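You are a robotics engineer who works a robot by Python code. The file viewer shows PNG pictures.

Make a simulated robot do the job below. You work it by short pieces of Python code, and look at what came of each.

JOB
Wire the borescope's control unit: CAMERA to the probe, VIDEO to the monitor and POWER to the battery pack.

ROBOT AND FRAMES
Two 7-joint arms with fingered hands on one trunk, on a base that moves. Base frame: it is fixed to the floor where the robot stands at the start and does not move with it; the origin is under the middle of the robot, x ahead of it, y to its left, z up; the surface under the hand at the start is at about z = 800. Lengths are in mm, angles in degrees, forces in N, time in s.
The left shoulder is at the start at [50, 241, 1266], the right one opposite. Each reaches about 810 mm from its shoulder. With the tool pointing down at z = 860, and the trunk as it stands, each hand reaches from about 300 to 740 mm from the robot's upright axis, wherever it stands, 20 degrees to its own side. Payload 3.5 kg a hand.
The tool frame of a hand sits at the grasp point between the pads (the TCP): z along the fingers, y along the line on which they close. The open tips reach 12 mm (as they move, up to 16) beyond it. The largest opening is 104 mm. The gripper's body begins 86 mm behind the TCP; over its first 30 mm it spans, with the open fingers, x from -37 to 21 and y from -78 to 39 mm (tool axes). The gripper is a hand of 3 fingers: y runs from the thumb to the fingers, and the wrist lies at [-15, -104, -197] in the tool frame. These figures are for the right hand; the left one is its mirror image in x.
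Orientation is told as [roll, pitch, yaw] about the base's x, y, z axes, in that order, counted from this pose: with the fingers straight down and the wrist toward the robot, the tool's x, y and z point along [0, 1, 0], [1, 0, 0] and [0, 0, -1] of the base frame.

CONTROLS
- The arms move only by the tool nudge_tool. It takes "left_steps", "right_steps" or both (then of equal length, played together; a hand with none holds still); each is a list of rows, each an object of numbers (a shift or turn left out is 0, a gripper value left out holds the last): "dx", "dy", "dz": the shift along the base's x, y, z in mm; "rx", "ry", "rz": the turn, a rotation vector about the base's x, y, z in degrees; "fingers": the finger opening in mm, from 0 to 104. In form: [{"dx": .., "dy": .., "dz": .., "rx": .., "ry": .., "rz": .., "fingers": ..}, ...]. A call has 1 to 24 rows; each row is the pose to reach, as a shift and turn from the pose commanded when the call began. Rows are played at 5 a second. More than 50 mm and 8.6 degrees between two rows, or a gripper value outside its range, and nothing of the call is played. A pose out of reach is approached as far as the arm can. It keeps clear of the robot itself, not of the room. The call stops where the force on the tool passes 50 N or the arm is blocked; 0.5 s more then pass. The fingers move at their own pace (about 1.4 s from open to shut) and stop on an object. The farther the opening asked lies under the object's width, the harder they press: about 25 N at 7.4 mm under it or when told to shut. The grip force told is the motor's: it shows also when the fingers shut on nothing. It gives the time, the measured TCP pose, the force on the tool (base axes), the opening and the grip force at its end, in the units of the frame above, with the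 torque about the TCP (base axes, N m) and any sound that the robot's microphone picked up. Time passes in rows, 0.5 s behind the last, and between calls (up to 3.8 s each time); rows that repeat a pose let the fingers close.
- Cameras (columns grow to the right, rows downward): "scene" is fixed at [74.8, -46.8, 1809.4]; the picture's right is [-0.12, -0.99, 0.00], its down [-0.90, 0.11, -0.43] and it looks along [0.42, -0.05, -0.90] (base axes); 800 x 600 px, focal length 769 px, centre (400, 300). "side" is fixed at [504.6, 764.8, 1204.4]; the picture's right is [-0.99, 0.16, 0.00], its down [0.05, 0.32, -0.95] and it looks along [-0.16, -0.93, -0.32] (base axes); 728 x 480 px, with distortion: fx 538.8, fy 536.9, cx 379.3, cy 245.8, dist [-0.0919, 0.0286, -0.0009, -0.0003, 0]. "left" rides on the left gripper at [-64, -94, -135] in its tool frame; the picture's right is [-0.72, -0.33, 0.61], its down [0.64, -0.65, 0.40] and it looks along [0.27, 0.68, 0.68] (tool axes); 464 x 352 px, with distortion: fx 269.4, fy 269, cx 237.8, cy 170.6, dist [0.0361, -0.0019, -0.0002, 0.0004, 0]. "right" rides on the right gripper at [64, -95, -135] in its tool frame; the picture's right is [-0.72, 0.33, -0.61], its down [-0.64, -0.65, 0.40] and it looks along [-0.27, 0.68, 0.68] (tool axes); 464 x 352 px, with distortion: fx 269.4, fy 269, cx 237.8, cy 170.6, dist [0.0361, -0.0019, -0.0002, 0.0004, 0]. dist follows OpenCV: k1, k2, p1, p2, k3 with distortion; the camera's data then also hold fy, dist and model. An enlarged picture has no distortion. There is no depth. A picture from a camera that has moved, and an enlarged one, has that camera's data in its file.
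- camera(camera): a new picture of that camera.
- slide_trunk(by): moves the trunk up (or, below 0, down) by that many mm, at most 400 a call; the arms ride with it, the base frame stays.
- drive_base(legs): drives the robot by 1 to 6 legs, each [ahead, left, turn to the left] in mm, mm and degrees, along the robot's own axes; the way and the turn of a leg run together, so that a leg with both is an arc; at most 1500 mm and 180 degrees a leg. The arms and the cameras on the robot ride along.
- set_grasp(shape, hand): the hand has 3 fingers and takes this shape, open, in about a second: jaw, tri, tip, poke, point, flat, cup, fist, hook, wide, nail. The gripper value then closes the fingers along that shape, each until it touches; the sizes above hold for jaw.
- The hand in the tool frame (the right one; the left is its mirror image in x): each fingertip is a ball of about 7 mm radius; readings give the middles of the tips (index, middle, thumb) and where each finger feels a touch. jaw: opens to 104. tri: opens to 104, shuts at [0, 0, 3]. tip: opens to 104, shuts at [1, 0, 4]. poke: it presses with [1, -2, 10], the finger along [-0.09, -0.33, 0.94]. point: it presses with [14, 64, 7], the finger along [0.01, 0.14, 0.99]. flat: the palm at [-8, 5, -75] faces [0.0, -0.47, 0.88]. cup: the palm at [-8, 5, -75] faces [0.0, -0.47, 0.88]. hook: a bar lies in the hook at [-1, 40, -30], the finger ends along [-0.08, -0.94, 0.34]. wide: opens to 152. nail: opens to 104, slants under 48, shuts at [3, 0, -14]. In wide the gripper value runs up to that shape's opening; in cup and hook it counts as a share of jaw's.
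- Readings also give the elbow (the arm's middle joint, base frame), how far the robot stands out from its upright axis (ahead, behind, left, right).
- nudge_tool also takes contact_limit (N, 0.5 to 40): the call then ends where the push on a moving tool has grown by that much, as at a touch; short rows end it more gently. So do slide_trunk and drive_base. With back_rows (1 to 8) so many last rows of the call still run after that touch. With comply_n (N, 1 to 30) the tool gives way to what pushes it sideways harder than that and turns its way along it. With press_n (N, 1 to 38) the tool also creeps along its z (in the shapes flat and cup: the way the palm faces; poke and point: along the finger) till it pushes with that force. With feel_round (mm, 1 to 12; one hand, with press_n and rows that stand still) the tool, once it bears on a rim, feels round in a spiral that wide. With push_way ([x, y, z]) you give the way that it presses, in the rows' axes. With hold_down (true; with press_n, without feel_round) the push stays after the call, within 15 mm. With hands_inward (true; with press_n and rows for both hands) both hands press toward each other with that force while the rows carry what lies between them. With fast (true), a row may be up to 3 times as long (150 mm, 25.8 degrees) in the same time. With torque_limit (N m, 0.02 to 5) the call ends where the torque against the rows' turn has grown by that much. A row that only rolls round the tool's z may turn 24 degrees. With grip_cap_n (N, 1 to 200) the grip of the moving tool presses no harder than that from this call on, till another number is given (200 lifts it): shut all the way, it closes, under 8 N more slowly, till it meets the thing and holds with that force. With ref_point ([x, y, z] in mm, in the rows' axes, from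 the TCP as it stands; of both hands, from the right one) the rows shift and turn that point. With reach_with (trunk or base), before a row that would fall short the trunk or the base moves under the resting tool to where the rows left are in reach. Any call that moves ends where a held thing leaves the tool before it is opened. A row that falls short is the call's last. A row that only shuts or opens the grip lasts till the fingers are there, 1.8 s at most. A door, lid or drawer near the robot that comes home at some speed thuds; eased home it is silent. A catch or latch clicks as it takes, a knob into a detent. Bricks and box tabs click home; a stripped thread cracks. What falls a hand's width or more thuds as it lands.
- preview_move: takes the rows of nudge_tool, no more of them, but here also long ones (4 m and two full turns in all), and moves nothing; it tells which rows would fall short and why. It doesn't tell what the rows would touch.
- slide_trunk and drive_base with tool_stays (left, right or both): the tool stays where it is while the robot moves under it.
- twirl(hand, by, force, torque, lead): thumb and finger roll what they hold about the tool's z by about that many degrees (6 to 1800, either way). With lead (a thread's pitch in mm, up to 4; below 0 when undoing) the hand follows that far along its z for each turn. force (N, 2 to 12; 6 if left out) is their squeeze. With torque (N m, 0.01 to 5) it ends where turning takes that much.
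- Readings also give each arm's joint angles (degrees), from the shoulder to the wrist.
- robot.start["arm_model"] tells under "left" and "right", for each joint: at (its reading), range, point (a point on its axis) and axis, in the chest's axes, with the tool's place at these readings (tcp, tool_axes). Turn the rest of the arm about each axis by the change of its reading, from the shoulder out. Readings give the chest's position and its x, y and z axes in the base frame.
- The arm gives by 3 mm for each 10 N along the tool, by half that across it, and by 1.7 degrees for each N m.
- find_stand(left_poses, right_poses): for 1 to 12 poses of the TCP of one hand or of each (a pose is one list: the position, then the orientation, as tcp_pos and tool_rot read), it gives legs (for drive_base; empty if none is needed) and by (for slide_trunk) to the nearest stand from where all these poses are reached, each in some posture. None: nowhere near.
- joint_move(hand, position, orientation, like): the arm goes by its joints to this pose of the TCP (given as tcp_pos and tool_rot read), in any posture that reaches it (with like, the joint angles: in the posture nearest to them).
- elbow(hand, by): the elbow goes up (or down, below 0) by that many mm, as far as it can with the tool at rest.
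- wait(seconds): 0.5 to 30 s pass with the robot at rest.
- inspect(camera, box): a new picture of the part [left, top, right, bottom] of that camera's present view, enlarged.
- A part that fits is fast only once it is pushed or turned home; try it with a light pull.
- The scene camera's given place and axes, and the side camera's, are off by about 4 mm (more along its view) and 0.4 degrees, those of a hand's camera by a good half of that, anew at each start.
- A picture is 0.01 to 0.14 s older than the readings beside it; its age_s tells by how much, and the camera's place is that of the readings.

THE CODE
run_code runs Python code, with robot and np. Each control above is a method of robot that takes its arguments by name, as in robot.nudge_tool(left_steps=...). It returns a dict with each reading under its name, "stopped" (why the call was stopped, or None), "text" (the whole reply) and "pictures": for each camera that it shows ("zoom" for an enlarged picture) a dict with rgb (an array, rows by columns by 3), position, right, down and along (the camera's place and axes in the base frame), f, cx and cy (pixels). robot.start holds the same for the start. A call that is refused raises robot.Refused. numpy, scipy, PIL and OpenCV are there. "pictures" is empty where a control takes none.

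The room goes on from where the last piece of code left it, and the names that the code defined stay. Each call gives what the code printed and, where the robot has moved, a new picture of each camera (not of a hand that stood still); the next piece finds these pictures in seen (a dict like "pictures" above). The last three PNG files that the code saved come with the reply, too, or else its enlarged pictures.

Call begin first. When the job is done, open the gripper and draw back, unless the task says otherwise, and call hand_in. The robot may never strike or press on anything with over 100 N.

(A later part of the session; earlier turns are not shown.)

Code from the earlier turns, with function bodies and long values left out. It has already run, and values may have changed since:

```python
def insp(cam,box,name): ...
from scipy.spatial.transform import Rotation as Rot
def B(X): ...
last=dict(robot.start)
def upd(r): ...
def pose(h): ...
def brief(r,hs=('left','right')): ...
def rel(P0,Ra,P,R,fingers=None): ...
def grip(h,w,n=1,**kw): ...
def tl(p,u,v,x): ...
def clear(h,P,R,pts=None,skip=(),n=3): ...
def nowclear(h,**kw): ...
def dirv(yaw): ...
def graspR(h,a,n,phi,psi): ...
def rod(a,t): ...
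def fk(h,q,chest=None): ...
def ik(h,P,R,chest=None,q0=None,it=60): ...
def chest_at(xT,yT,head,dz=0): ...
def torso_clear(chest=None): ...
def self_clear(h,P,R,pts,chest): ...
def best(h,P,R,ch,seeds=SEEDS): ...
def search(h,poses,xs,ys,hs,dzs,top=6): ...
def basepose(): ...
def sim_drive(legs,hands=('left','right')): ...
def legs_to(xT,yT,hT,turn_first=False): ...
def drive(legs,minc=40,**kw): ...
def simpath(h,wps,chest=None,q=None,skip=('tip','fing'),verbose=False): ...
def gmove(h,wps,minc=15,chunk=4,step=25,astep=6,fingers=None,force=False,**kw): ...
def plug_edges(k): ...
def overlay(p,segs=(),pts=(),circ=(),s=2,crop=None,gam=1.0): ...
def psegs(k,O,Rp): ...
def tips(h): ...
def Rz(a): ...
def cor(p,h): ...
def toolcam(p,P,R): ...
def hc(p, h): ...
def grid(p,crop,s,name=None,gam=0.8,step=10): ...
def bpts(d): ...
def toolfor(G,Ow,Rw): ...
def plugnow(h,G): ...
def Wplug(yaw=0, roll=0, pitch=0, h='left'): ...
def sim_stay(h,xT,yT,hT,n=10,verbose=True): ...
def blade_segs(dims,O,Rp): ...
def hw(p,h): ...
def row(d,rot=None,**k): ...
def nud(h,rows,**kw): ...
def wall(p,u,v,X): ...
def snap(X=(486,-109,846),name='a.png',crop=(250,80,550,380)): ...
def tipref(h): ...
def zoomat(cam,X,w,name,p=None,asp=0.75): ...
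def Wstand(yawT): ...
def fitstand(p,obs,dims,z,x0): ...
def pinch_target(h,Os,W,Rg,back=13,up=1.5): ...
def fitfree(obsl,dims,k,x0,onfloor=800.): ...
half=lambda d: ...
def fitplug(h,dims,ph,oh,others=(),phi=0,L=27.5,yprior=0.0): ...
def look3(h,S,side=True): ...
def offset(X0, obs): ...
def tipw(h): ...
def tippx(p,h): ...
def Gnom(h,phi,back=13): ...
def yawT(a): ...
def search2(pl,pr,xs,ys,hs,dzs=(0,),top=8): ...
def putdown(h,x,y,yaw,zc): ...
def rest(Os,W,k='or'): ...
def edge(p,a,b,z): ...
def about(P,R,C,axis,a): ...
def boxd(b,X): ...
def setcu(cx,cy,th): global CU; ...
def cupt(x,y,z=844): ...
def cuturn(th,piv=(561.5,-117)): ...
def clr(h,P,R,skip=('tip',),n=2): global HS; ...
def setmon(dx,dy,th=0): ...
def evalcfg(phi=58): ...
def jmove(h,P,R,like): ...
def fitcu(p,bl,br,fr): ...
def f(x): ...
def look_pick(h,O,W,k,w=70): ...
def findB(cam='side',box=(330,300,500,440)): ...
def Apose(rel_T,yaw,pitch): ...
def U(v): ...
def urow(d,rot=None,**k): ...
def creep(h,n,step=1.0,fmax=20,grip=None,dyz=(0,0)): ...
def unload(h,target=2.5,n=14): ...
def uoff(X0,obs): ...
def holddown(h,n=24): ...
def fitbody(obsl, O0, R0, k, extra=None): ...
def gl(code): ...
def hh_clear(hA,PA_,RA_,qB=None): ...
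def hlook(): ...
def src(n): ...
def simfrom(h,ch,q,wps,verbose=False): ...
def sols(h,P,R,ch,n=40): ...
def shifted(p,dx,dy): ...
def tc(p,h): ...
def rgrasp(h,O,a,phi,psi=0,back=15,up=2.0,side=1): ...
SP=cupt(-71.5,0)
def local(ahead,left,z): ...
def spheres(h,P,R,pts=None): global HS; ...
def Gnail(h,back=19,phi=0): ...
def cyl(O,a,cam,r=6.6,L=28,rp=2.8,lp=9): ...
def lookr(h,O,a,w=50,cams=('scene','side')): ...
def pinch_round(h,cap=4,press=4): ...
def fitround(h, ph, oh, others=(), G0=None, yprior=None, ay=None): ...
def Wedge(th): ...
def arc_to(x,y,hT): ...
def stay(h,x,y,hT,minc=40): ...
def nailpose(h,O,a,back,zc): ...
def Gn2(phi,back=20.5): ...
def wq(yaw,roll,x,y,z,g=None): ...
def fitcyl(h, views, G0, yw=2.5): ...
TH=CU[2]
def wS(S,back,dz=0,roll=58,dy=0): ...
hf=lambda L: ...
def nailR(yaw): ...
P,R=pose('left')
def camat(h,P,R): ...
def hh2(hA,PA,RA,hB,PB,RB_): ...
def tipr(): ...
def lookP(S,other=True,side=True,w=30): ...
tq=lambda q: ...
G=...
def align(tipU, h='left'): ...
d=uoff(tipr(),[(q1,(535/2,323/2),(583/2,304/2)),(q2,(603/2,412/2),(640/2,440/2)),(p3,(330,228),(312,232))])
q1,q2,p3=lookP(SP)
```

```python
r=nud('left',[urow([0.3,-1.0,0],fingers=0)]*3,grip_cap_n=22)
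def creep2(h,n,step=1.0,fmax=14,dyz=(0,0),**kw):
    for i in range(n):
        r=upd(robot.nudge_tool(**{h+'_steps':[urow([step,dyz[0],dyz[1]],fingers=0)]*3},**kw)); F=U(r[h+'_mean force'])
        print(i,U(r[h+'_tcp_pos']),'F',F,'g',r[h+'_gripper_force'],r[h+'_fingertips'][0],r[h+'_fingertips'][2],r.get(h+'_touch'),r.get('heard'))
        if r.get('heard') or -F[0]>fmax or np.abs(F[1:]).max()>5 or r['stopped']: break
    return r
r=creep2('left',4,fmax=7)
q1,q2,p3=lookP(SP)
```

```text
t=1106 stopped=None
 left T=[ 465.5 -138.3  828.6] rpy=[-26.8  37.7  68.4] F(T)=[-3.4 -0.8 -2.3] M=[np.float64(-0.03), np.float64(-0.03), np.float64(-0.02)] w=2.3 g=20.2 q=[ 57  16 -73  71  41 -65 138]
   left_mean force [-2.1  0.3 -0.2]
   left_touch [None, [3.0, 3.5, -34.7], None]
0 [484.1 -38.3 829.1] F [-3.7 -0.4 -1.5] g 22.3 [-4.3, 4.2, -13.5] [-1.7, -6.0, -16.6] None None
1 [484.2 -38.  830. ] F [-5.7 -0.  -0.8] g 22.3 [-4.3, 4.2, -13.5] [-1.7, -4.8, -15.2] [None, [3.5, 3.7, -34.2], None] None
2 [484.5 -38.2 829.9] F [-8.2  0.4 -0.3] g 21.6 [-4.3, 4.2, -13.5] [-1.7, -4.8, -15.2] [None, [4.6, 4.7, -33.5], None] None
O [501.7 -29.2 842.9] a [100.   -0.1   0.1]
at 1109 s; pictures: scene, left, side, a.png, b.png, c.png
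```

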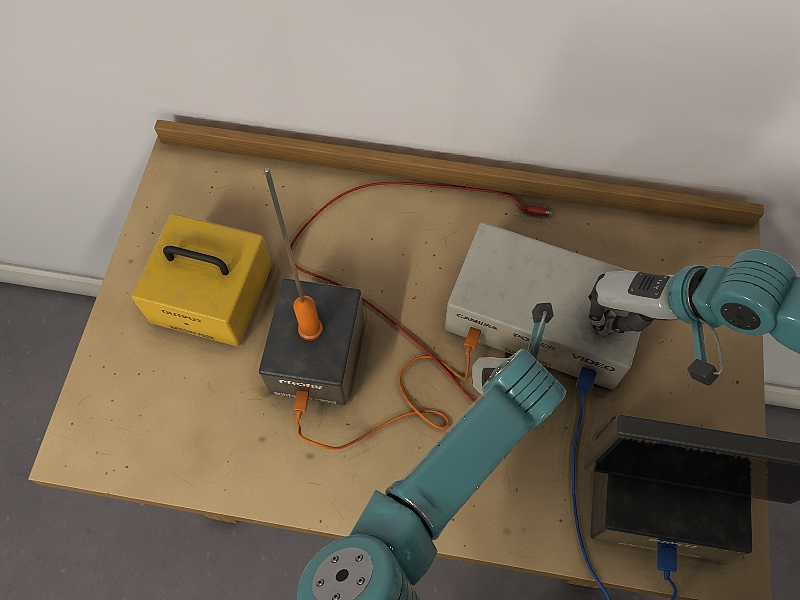

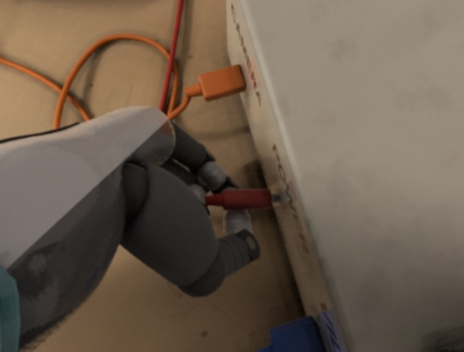

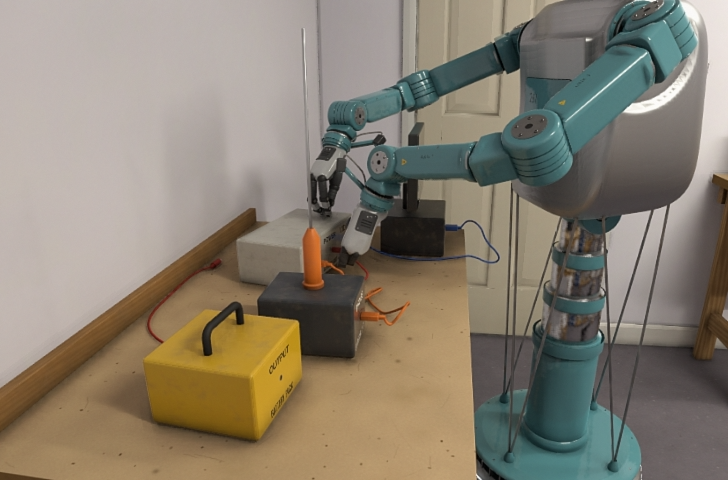

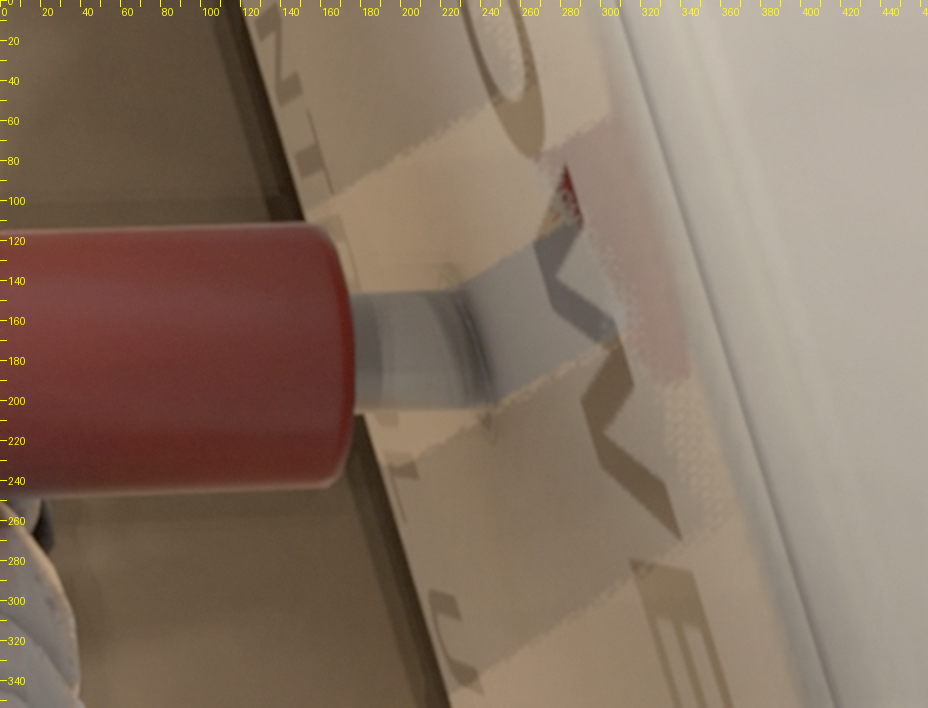

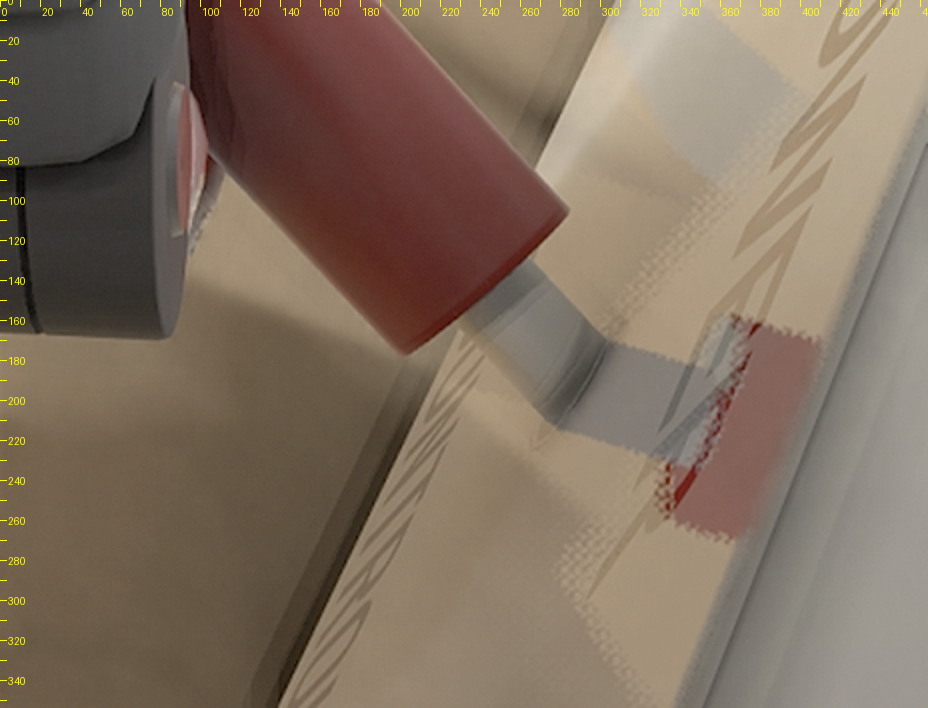

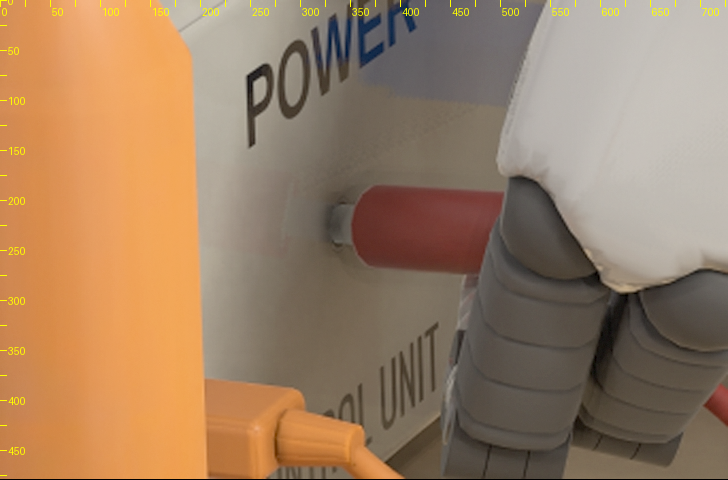

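```python
Pn,Rn=pose('left')
Gc=fitcyl('left',[(tq(q1),dict(sil=hf([(305,222),(5,230),(325,488),(5,497)]),rim=hf([(355,355),(340,250)]))),
  (tq(q2),dict(sil=hf([(568,211),(382,2),(403,355),(212,152)]),rim=hf([(490,290)]))),
  (tq(p3),dict(sil=[(378,186),(500,193),(375,266),(478,273)],rim=[(352,225)]))],(G[0]+np.array([0,1,-2.]),Gn2(42)[1]),yw=0.2)
O,Rp=plugnow('left',Gc); print('O',U(O),'a',U(Rp[:,0])*100,'tail in tool',Gc[0]-37.5*Gc[1][:,0])
print(last['left_fingertips'],last.get('left_touch'))
pb=insp('left',[170,150,300,250],'b.png'); qh=hc(pb,'left'); overlay(qh,cyl(Gc[0],Gc[1][:,0],qh),gam=0.55).save('b.png')
pr=zoomat('right',O-25*Rp[:,0],90,'a.png'); q=hw(pr,'right'); overlay(q,cyl(O,Rp[:,0],q),gam=0.55).save('a.png')
pc=zoomat('side',O-25*Rp[:,0],50,'c.png'); overlay(pc,cyl(O,Rp[:,0],pc),s=1,gam=0.55).save('c.png')
```

```text
O [-23.1  -2.4  -7.3] a [-67.1 -20.5  71.3] phi 46.7 back 19.0 outward -9.8 shifts [ 0.2 -0.2 -1.7 -1.6] res mm 0.33
O [500.6 -27.7 844.8] a [ 95.9 -24.7 -13.8] tail in tool [  2.1   5.2 -34. ]
[[-4.3, 4.2, -13.5], [7.8, -1.0, -59.4], [-1.7, -4.8, -15.2]] [None, [4.6, 4.7, -33.5], None]
at 1109 s; pictures: b.png, a.png, c.png
```

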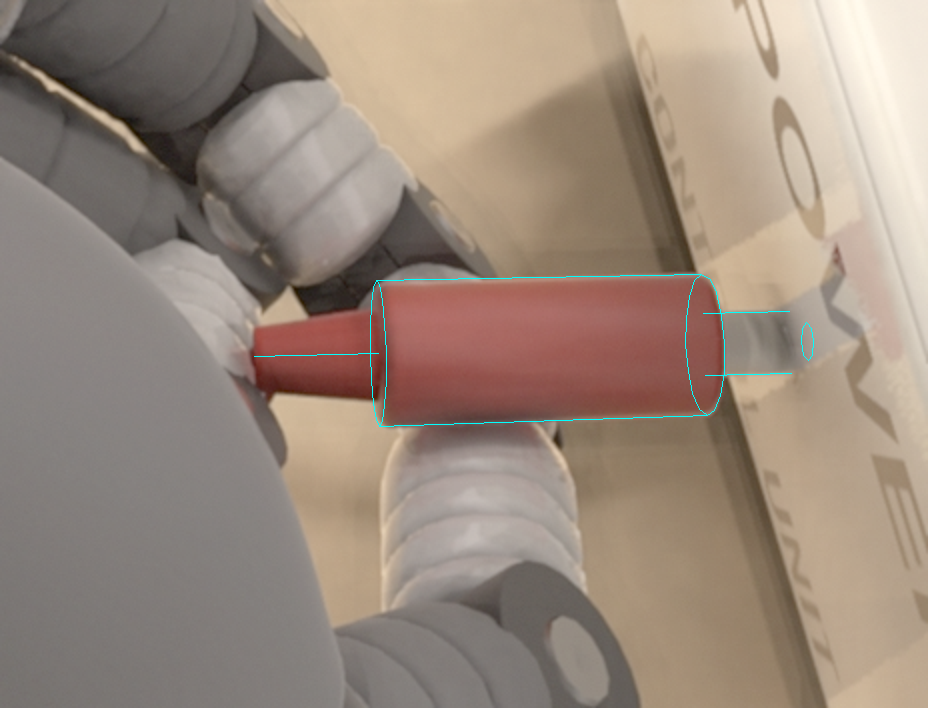

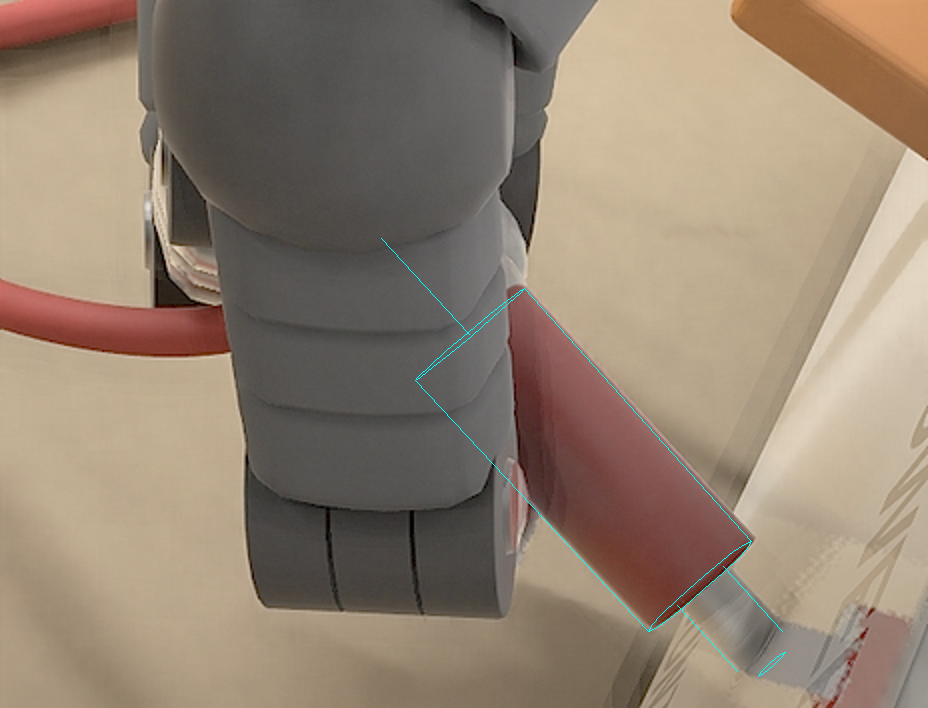

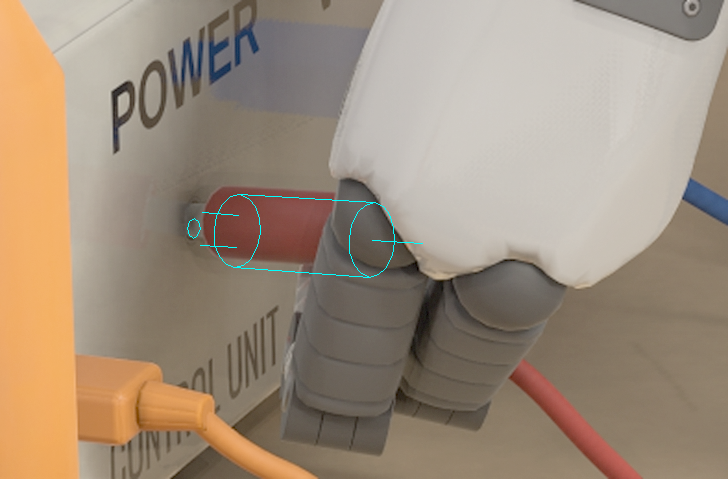

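```python
for i in range(3):
    r=creep2('left',1,step=-0.25,dyz=(-2.0,-1.1),fmax=14)
    if r.get('heard') or -U(r['left_mean force'])[0]<3: break
q1,q2,p3=lookP(SP)
pb=insp('left',[170,150,300,250],'d.png'); grid(pb,(0,0,464,354),2,'c.png',gam=0.55)
```

```text
0 [484.6 -39.3 829. ] F [-7.6  0.9 -0.1] g 21.6 [-4.3, 4.2, -13.5] [-1.7, -4.8, -15.2] [None, [4.2, 3.7, -34.1], None] None
0 [485.2 -41.7 827.7] F [-7.1  1.1  0.6] g 21.4 [-4.3, 4.2, -13.5] [-1.7, -4.8, -15.2] [None, [4.8, 5.2, -33.2], None] None
0 [484.7 -43.8 827.3] F [-3.1  0.5 -0. ] g 22.0 [-4.3, 4.2, -13.5] [-1.7, -4.8, -15.2] [None, [3.8, 6.2, -33.1], None] None
O [501.8 -34.8 840.4] a [100.    0.2   0.6]
at 1113 s; pictures: scene, left, side, b.png, d.png, c.png
```

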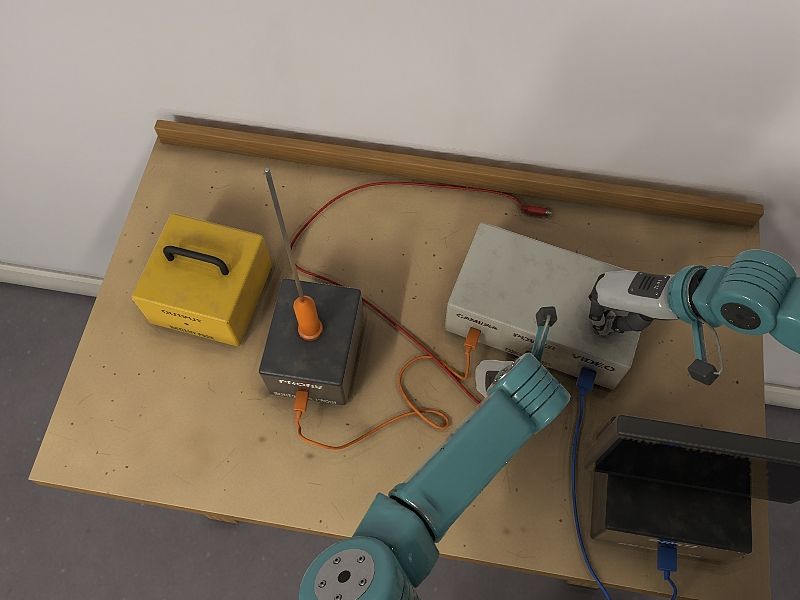

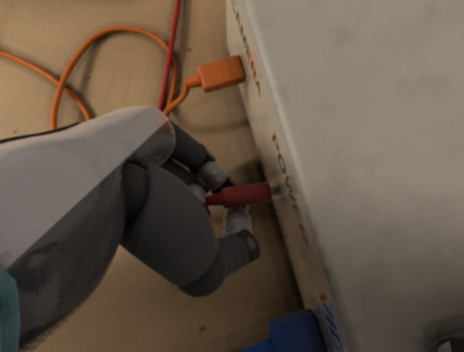

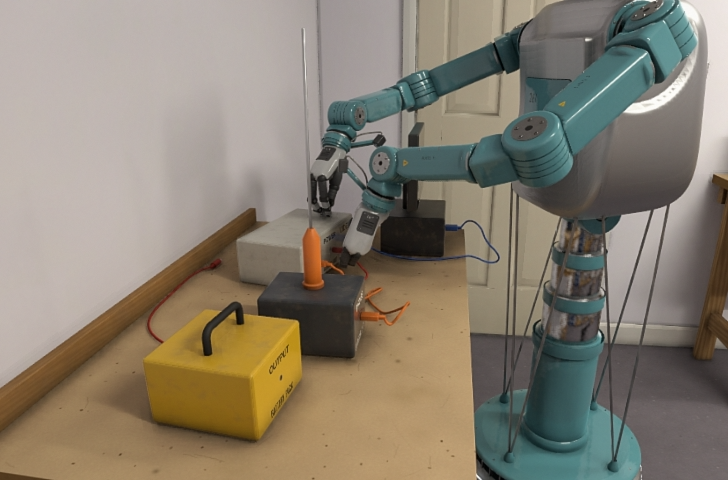

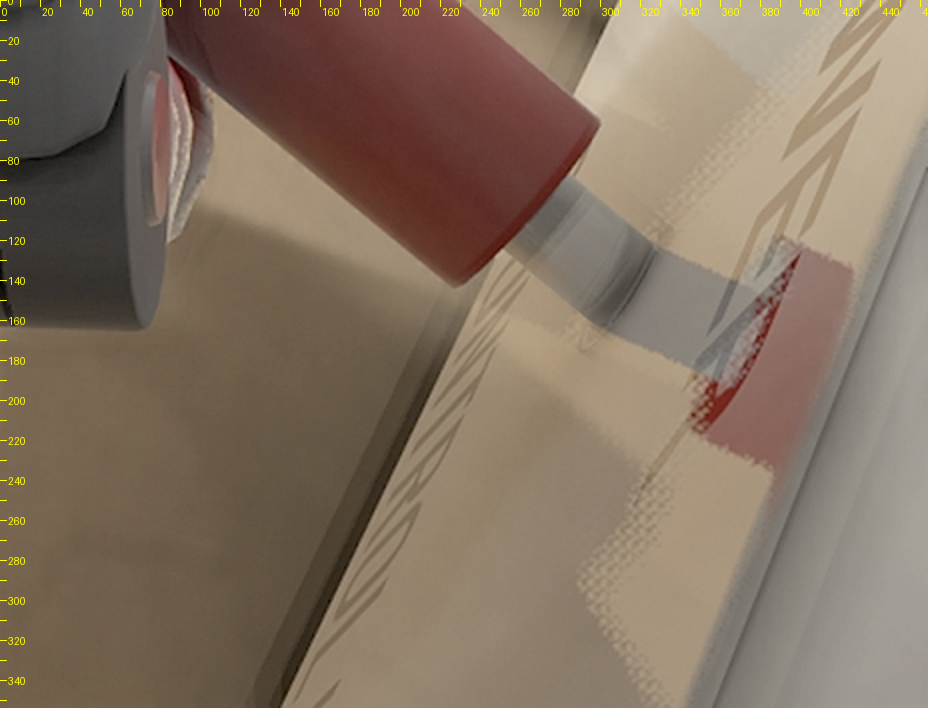

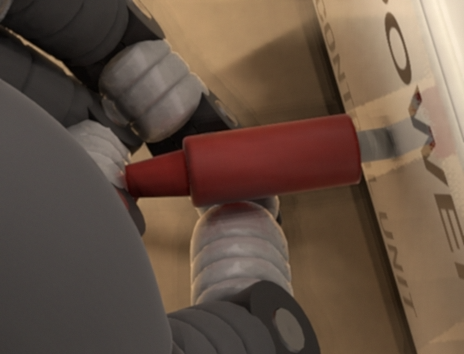

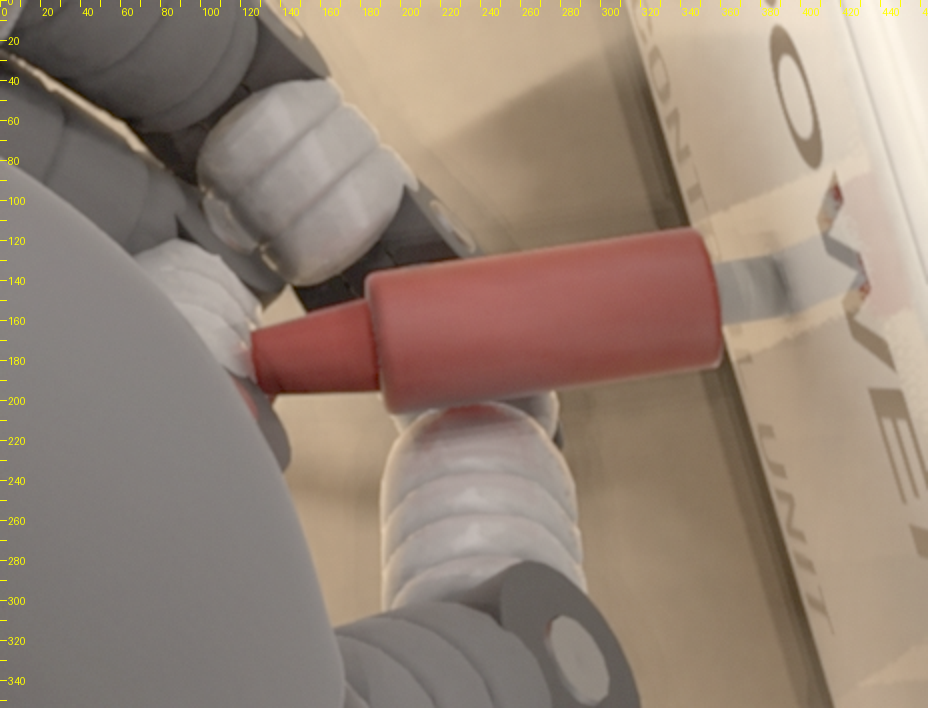

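```python
for i in range(3):
    r=creep2('left',1,step=0.6,dyz=(-1.9,-1.0),fmax=14)
    if r.get('heard') or -U(r['left_mean force'])[0]<1: break
q1,q2,p3=lookP(SP)
pb=insp('left',[170,150,300,250],'a.png'); grid(pb,(0,0,464,354),2,'a.png',gam=0.55)
```

```text
0 [484.7 -44.8 825.6] F [-5.8  0.5 -0.2] g 21.6 [-4.3, 4.2, -13.5] [-1.7, -4.8, -15.2] [None, [3.9, 5.4, -34.2], None] None
0 [485.8 -48.3 825.3] F [-4.6  0.4 -0.3] g 22.0 [-4.3, 4.2, -13.5] [-1.7, -4.8, -15.2] [None, [2.9, 4.6, -33.9], None] None
0 [485.2 -51.3 824. ] F [-4.9 -0.  -0.5] g 21.9 [-4.3, 4.2, -13.5] [-1.7, -4.8, -15.2] [None, [3.1, 5.6, -34.7], None] None
O [502.3 -42.2 837.1] a [100.    0.4   0.6]
at 1120 s; pictures: scene, left, side, b.png, c.png, a.png
```

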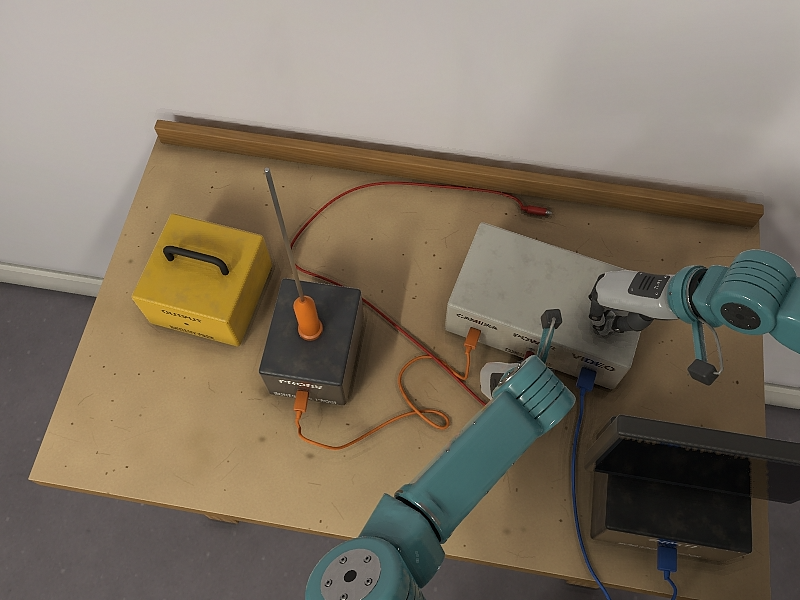

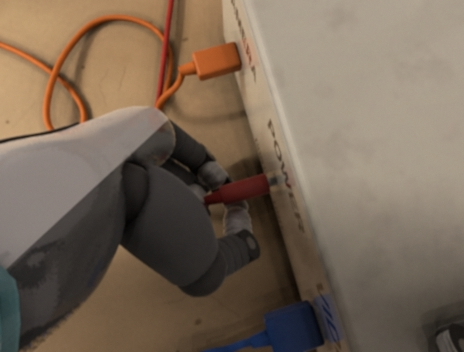

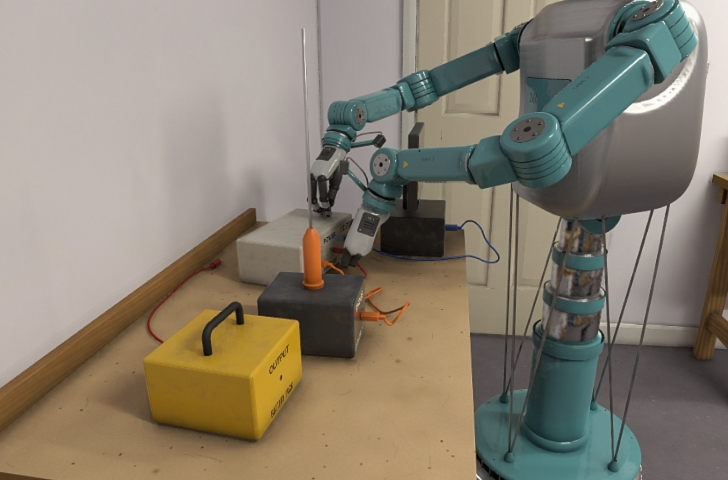

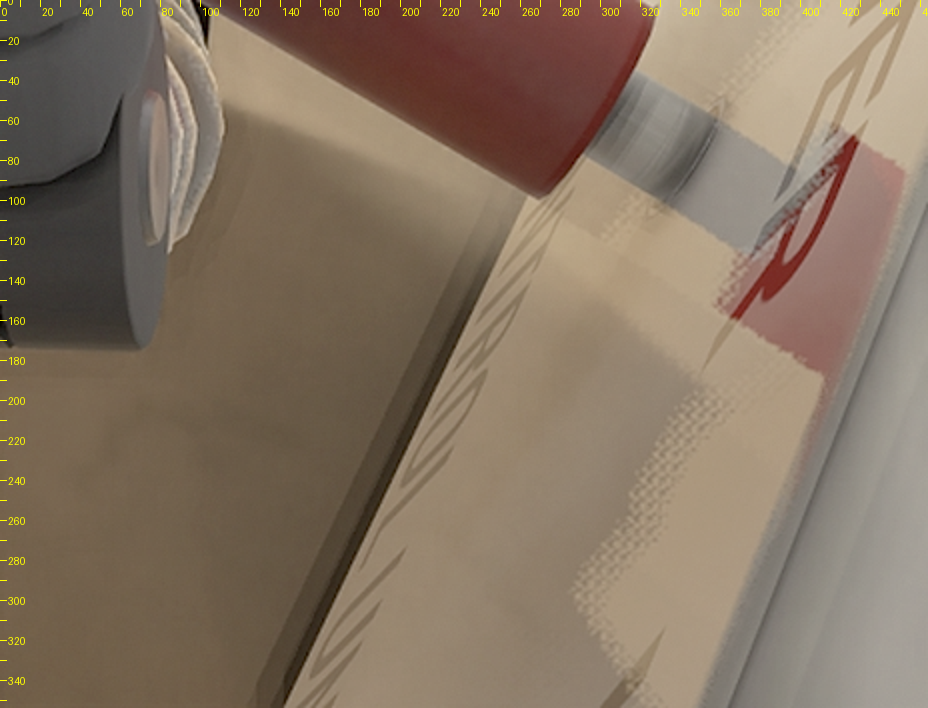

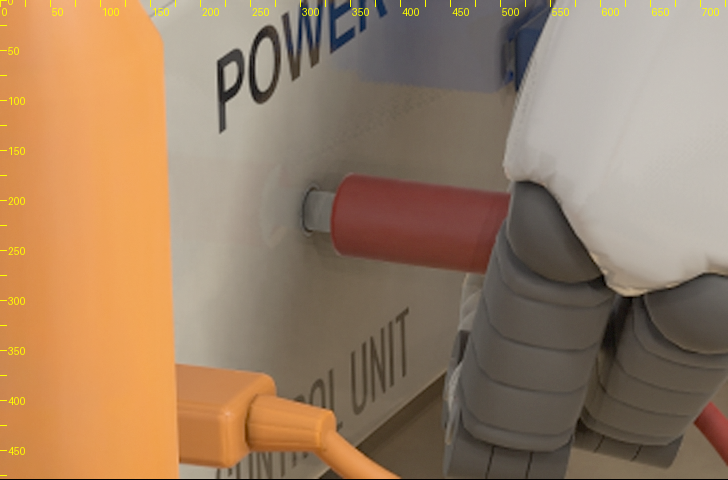

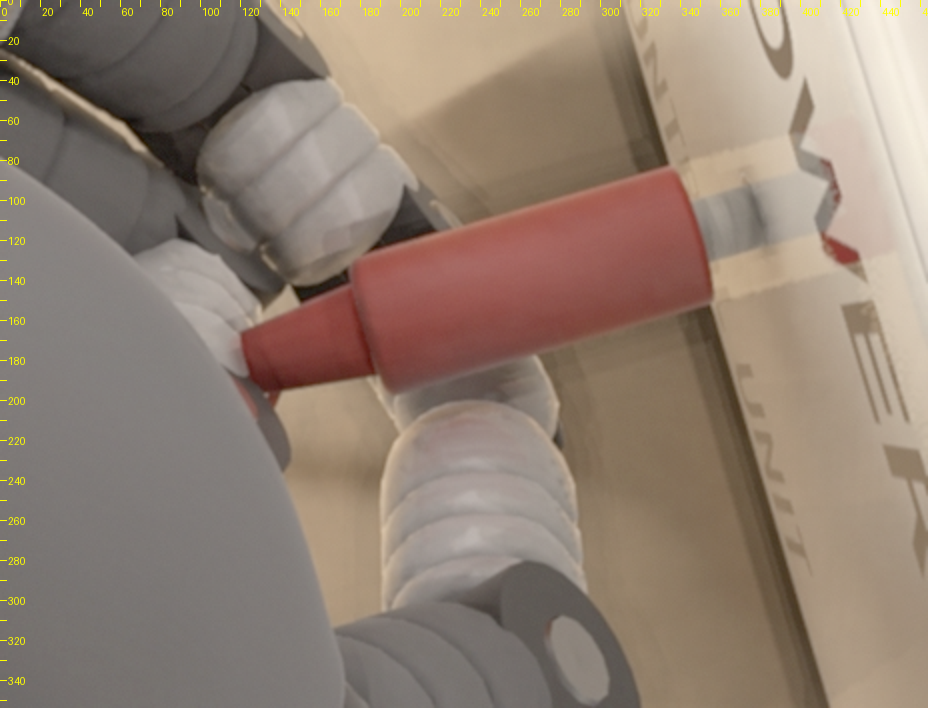

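```python
r=creep2('left',9,step=1.0,dyz=(0.0,0.1),fmax=14)
def lookQ(S):
    pr=zoomat('right',B(S)-B(Rz(TH)@np.array([10,0,0])),60,'b.png'); grid(pr,(0,0,464,354),2,'b.png',gam=0.6)
    pc=zoomat('side',B(S)-B(Rz(TH)@np.array([10,0,0])),30,'c.png')
    pb=insp('left',[170,150,300,250],'a.png'); grid(pb,(0,0,464,354),2,'a.png',gam=0.55)
lookQ(SP)
```

```text
0 [486.6 -48.9 823. ] F [-6.8 -0.2 -0.5] g 22.0 [-4.3, 4.2, -13.5] [-1.7, -4.8, -15.2] [None, [3.0, 4.9, -33.7], None] None
1 [487.  -49.2 822.8] F [-8.   0.  -0.8] g 22.1 [-4.3, 4.2, -13.5] [-1.7, -4.8, -15.2] [None, [3.0, 4.8, -34.2], None] None
2 [487.3 -49.1 822.6] F [-8.4 -0.2 -0.8] g 21.9 [-4.3, 4.2, -13.5] [-1.7, -4.8, -15.2] [None, [2.9, 5.4, -34.0], None] None
3 [487.9 -48.2 823. ] F [-9.8  0.2 -0.4] g 22.4 [-4.3, 4.2, -13.5] [-1.7, -4.8, -15.2] [None, [3.0, 5.8, -34.4], None] None
4 [488.3 -48.6 823.1] F [-11.   -0.4  -0.5] g 21.9 [-4.3, 4.2, -13.5] [-1.7, -4.8, -15.2] [None, [3.1, 4.9, -34.2], None] None
5 [489.4 -48.8 822.3] F [-9.6  0.1 -0.6] g 22.0 [-4.3, 4.2, -13.5] [-1.7, -4.8, -15.2] [None, [3.6, 5.7, -33.8], None] None
6 [491.2 -49.4 822.7] F [-8.6  0.2 -0.6] g 22.0 [-4.3, 4.2, -13.5] [-1.7, -4.8, -15.2] [None, [2.9, 4.7, -33.9], None] snap
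at 1128 s; pictures: scene, left, side, b.png, c.png, a.png
```

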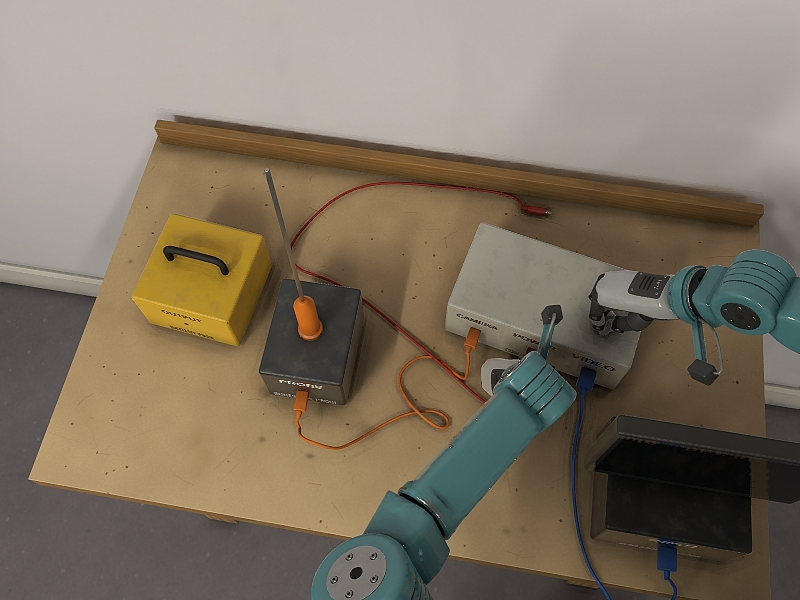

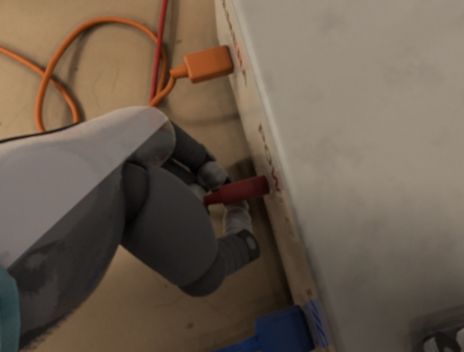

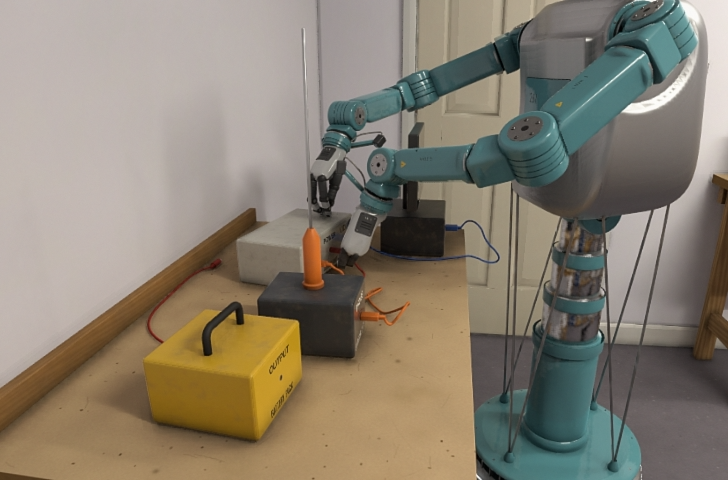

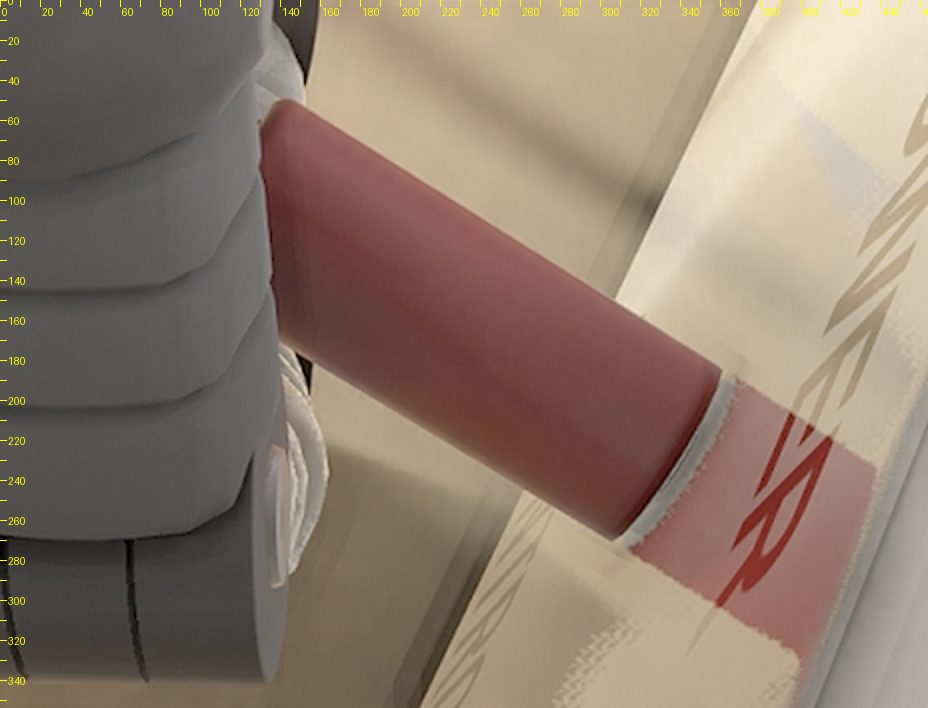

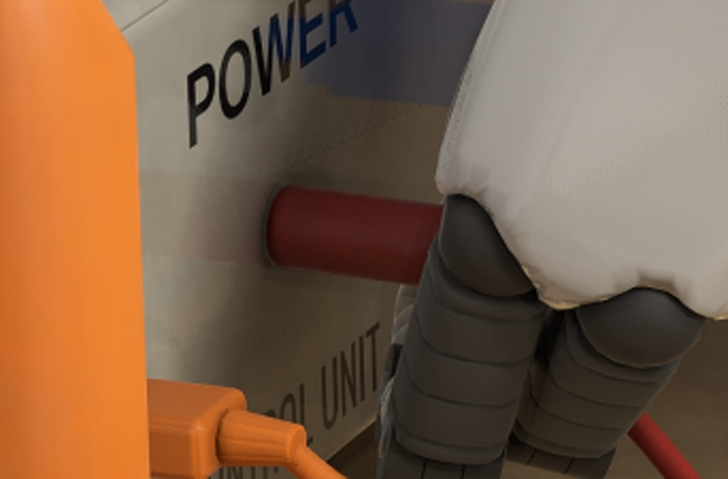

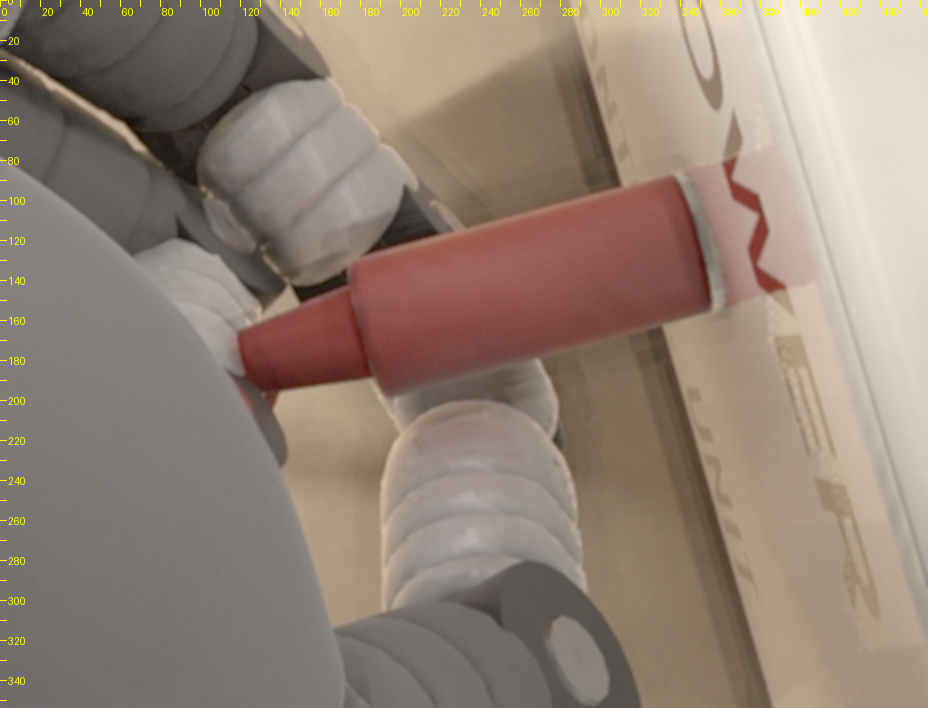

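```python
r=upd(robot.wait(seconds=0.5)); brief(r); print(r['text'])
lookQ(SP)
```

```text
t=1130 stopped=None
 left T=[ 470.4 -150.4  822.8] rpy=[-27.4  37.6  68.8] F(T)=[-8.3  2.2 -0.1] M=[np.float64(-0.1), np.float64(-0.14), np.float64(0.15)] w=0.0 g=21.9 q=[ 56  14 -73  68  39 -64 139]
 right T=[ 515.7 -223.1  900.1] rpy=[ 0.1 -1.3 49.5] F(T)=[-2.7  0.  22.7] M=[np.float64(0.15), np.float64(0.04), np.float64(0.02)] w=0.2 g=20.0 q=[ 69  22 -78  69  69 -45  -2]
t: 1130.2
left_tcp_pos: [407.8, -278.5, 822.8]
left_tool_rot: [-27.4, 37.6, 68.8]
left_wrist_force: [-7.3, 4.5, -0.1]
left_mean force: [-7.85, 4.07, -0.79]
left_moment: [-0.1, -0.14, 0.15]
left_width: 0.0
left_gripper_force: 21.9
left_shape: nail
left_fingertips: [[-4.3, 4.2, -13.5], [8.2, -0.3, -58.3], [-1.7, -4.8, -15.2]]
left_touch: [-, [3.0, 5.2, -33.9], -]
left_joint angles: [56.3, 13.7, -73.1, 68.0, 39.2, -64.2, 139.4]
left_elbow: [125.5, -29.9, 1078.7]
right_tcp_pos: [430.5, -361.1, 900.1]
right_tool_rot: [0.1, -1.3, 49.5]
right_wrist_force: [-2.6, 0.8, 22.7]
right_mean force: [-1.66, 1.38, 23.02]
right_still pressing with: 24
right_moment: [0.15, 0.04, 0.02]
right_width: 0.2
right_gripper_force: 20.0
right_shape: jaw
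right_fingertips: [[8.1, 1.1, 2.1], [-11.9, -0.7, 2.4], [-1.2, -1.0, -0.6]]
right_touch: [[3.6, 2.3, 6.2], -, -]
right_joint angles: [69.4, 21.7, -78.2, 68.9, 68.9, -45.0, -2.4]
right_elbow: [170.2, -637.1, 1136.0]
trunk travel left (down, up): [-354.0, 400.0]
robot x, y, heading: [-154.1, -324.0, 1.8]
stands out: [630.0, 240.0, 360.0, 397.0]
chest position: [-126.1, -320.0, 1260.3]
chest axes: [[0.9959, 0.0285, -0.0854], [-0.0287, 0.9996, -0.0007], [0.0854, 0.0031, 0.9963]]
at 1131 s; pictures: scene, side, b.png, c.png, a.png
```

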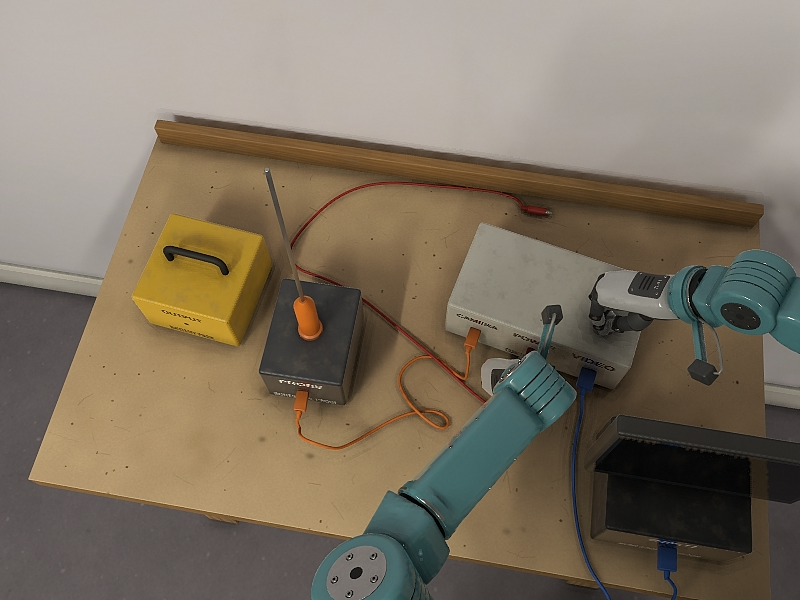

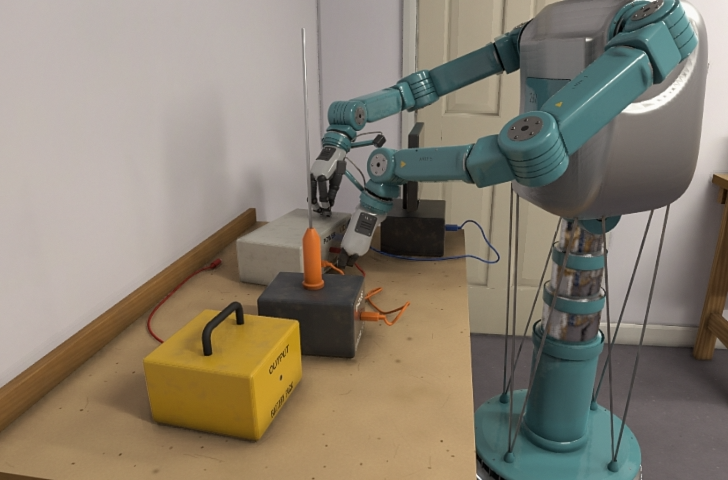

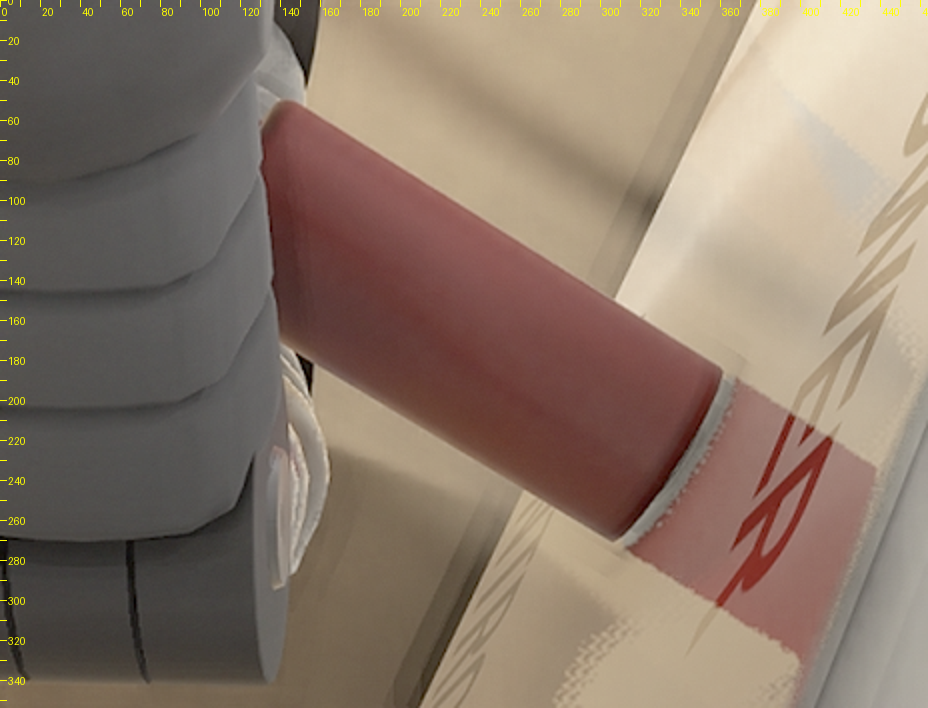

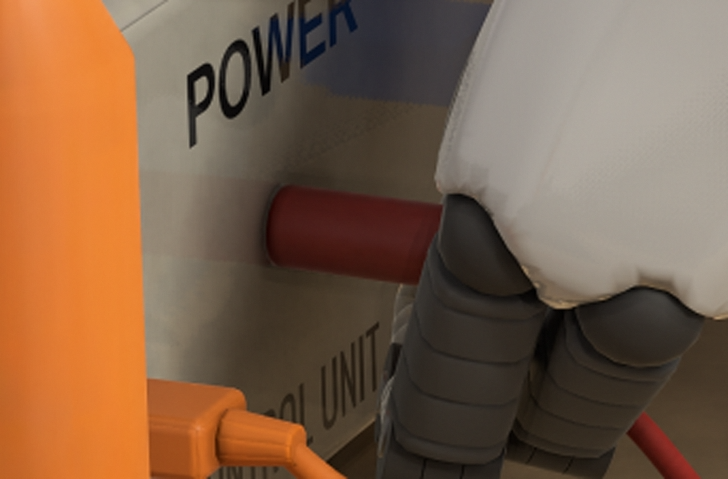

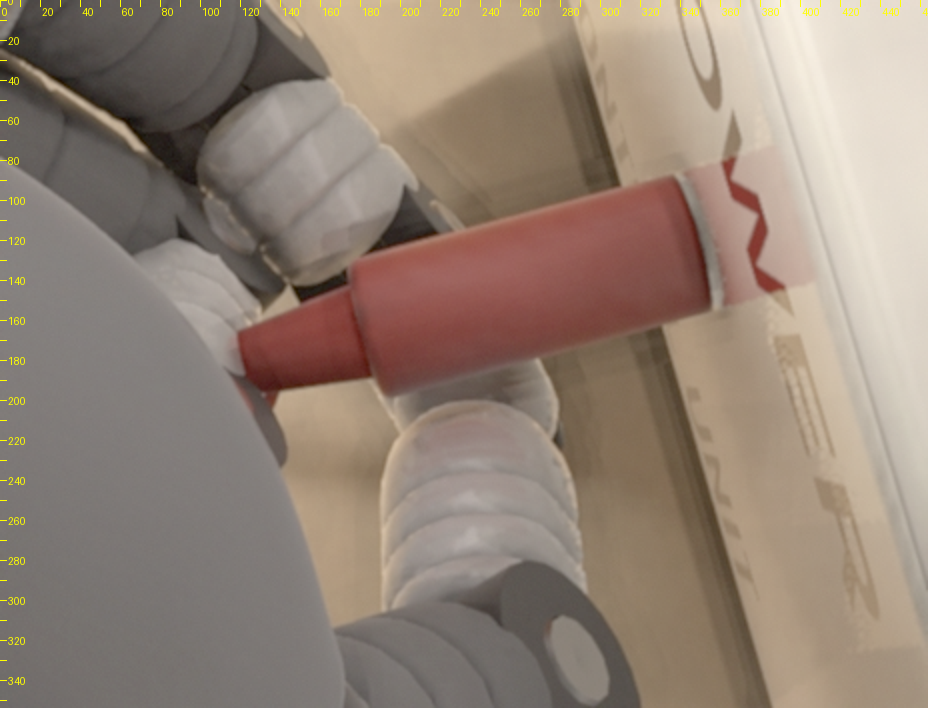

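```python
for i in range(3):
    r=upd(robot.nudge_tool(left_steps=[urow([-2.0,0,0],fingers=0)]*3)); print(U(r['left_tcp_pos']),U(r['left_mean force']),r['left_touch'],r['left_fingertips'])
P,R=pose('left'); print('tool axes in U', U(R[:,0]*100),U(R[:,1]*100),U(R[:,2]*100))
print([U(t[0]) for t in tips('left')]); print('SP in U',U(B(SP)))
print(nowclear('left',n=5))
lookQ(SP)
```

```text
[491.9 -49.9 823.5] [-3.8 -0.1 -0.6] [None, [3.2, 5.7, -33.8], None] [[-4.3, 4.2, -13.5], [8.0, -1.2, -59.3], [-1.7, -4.8, -15.2]]
Traceback (most recent call last):
  File "code294", line 3, in <module>
    r=upd(robot.nudge_tool(left_steps=[urow([-2.0,0,0],fingers=0)]*3)); print(U(r['left_tcp_pos']),U(r['left_mean force']),r['left_touch'],r['left_fingertips'])
                                                                                                                           ~^^^^^^^^^^^^^^
KeyError: 'left_touch'
at 1135 s; pictures: scene, side
```

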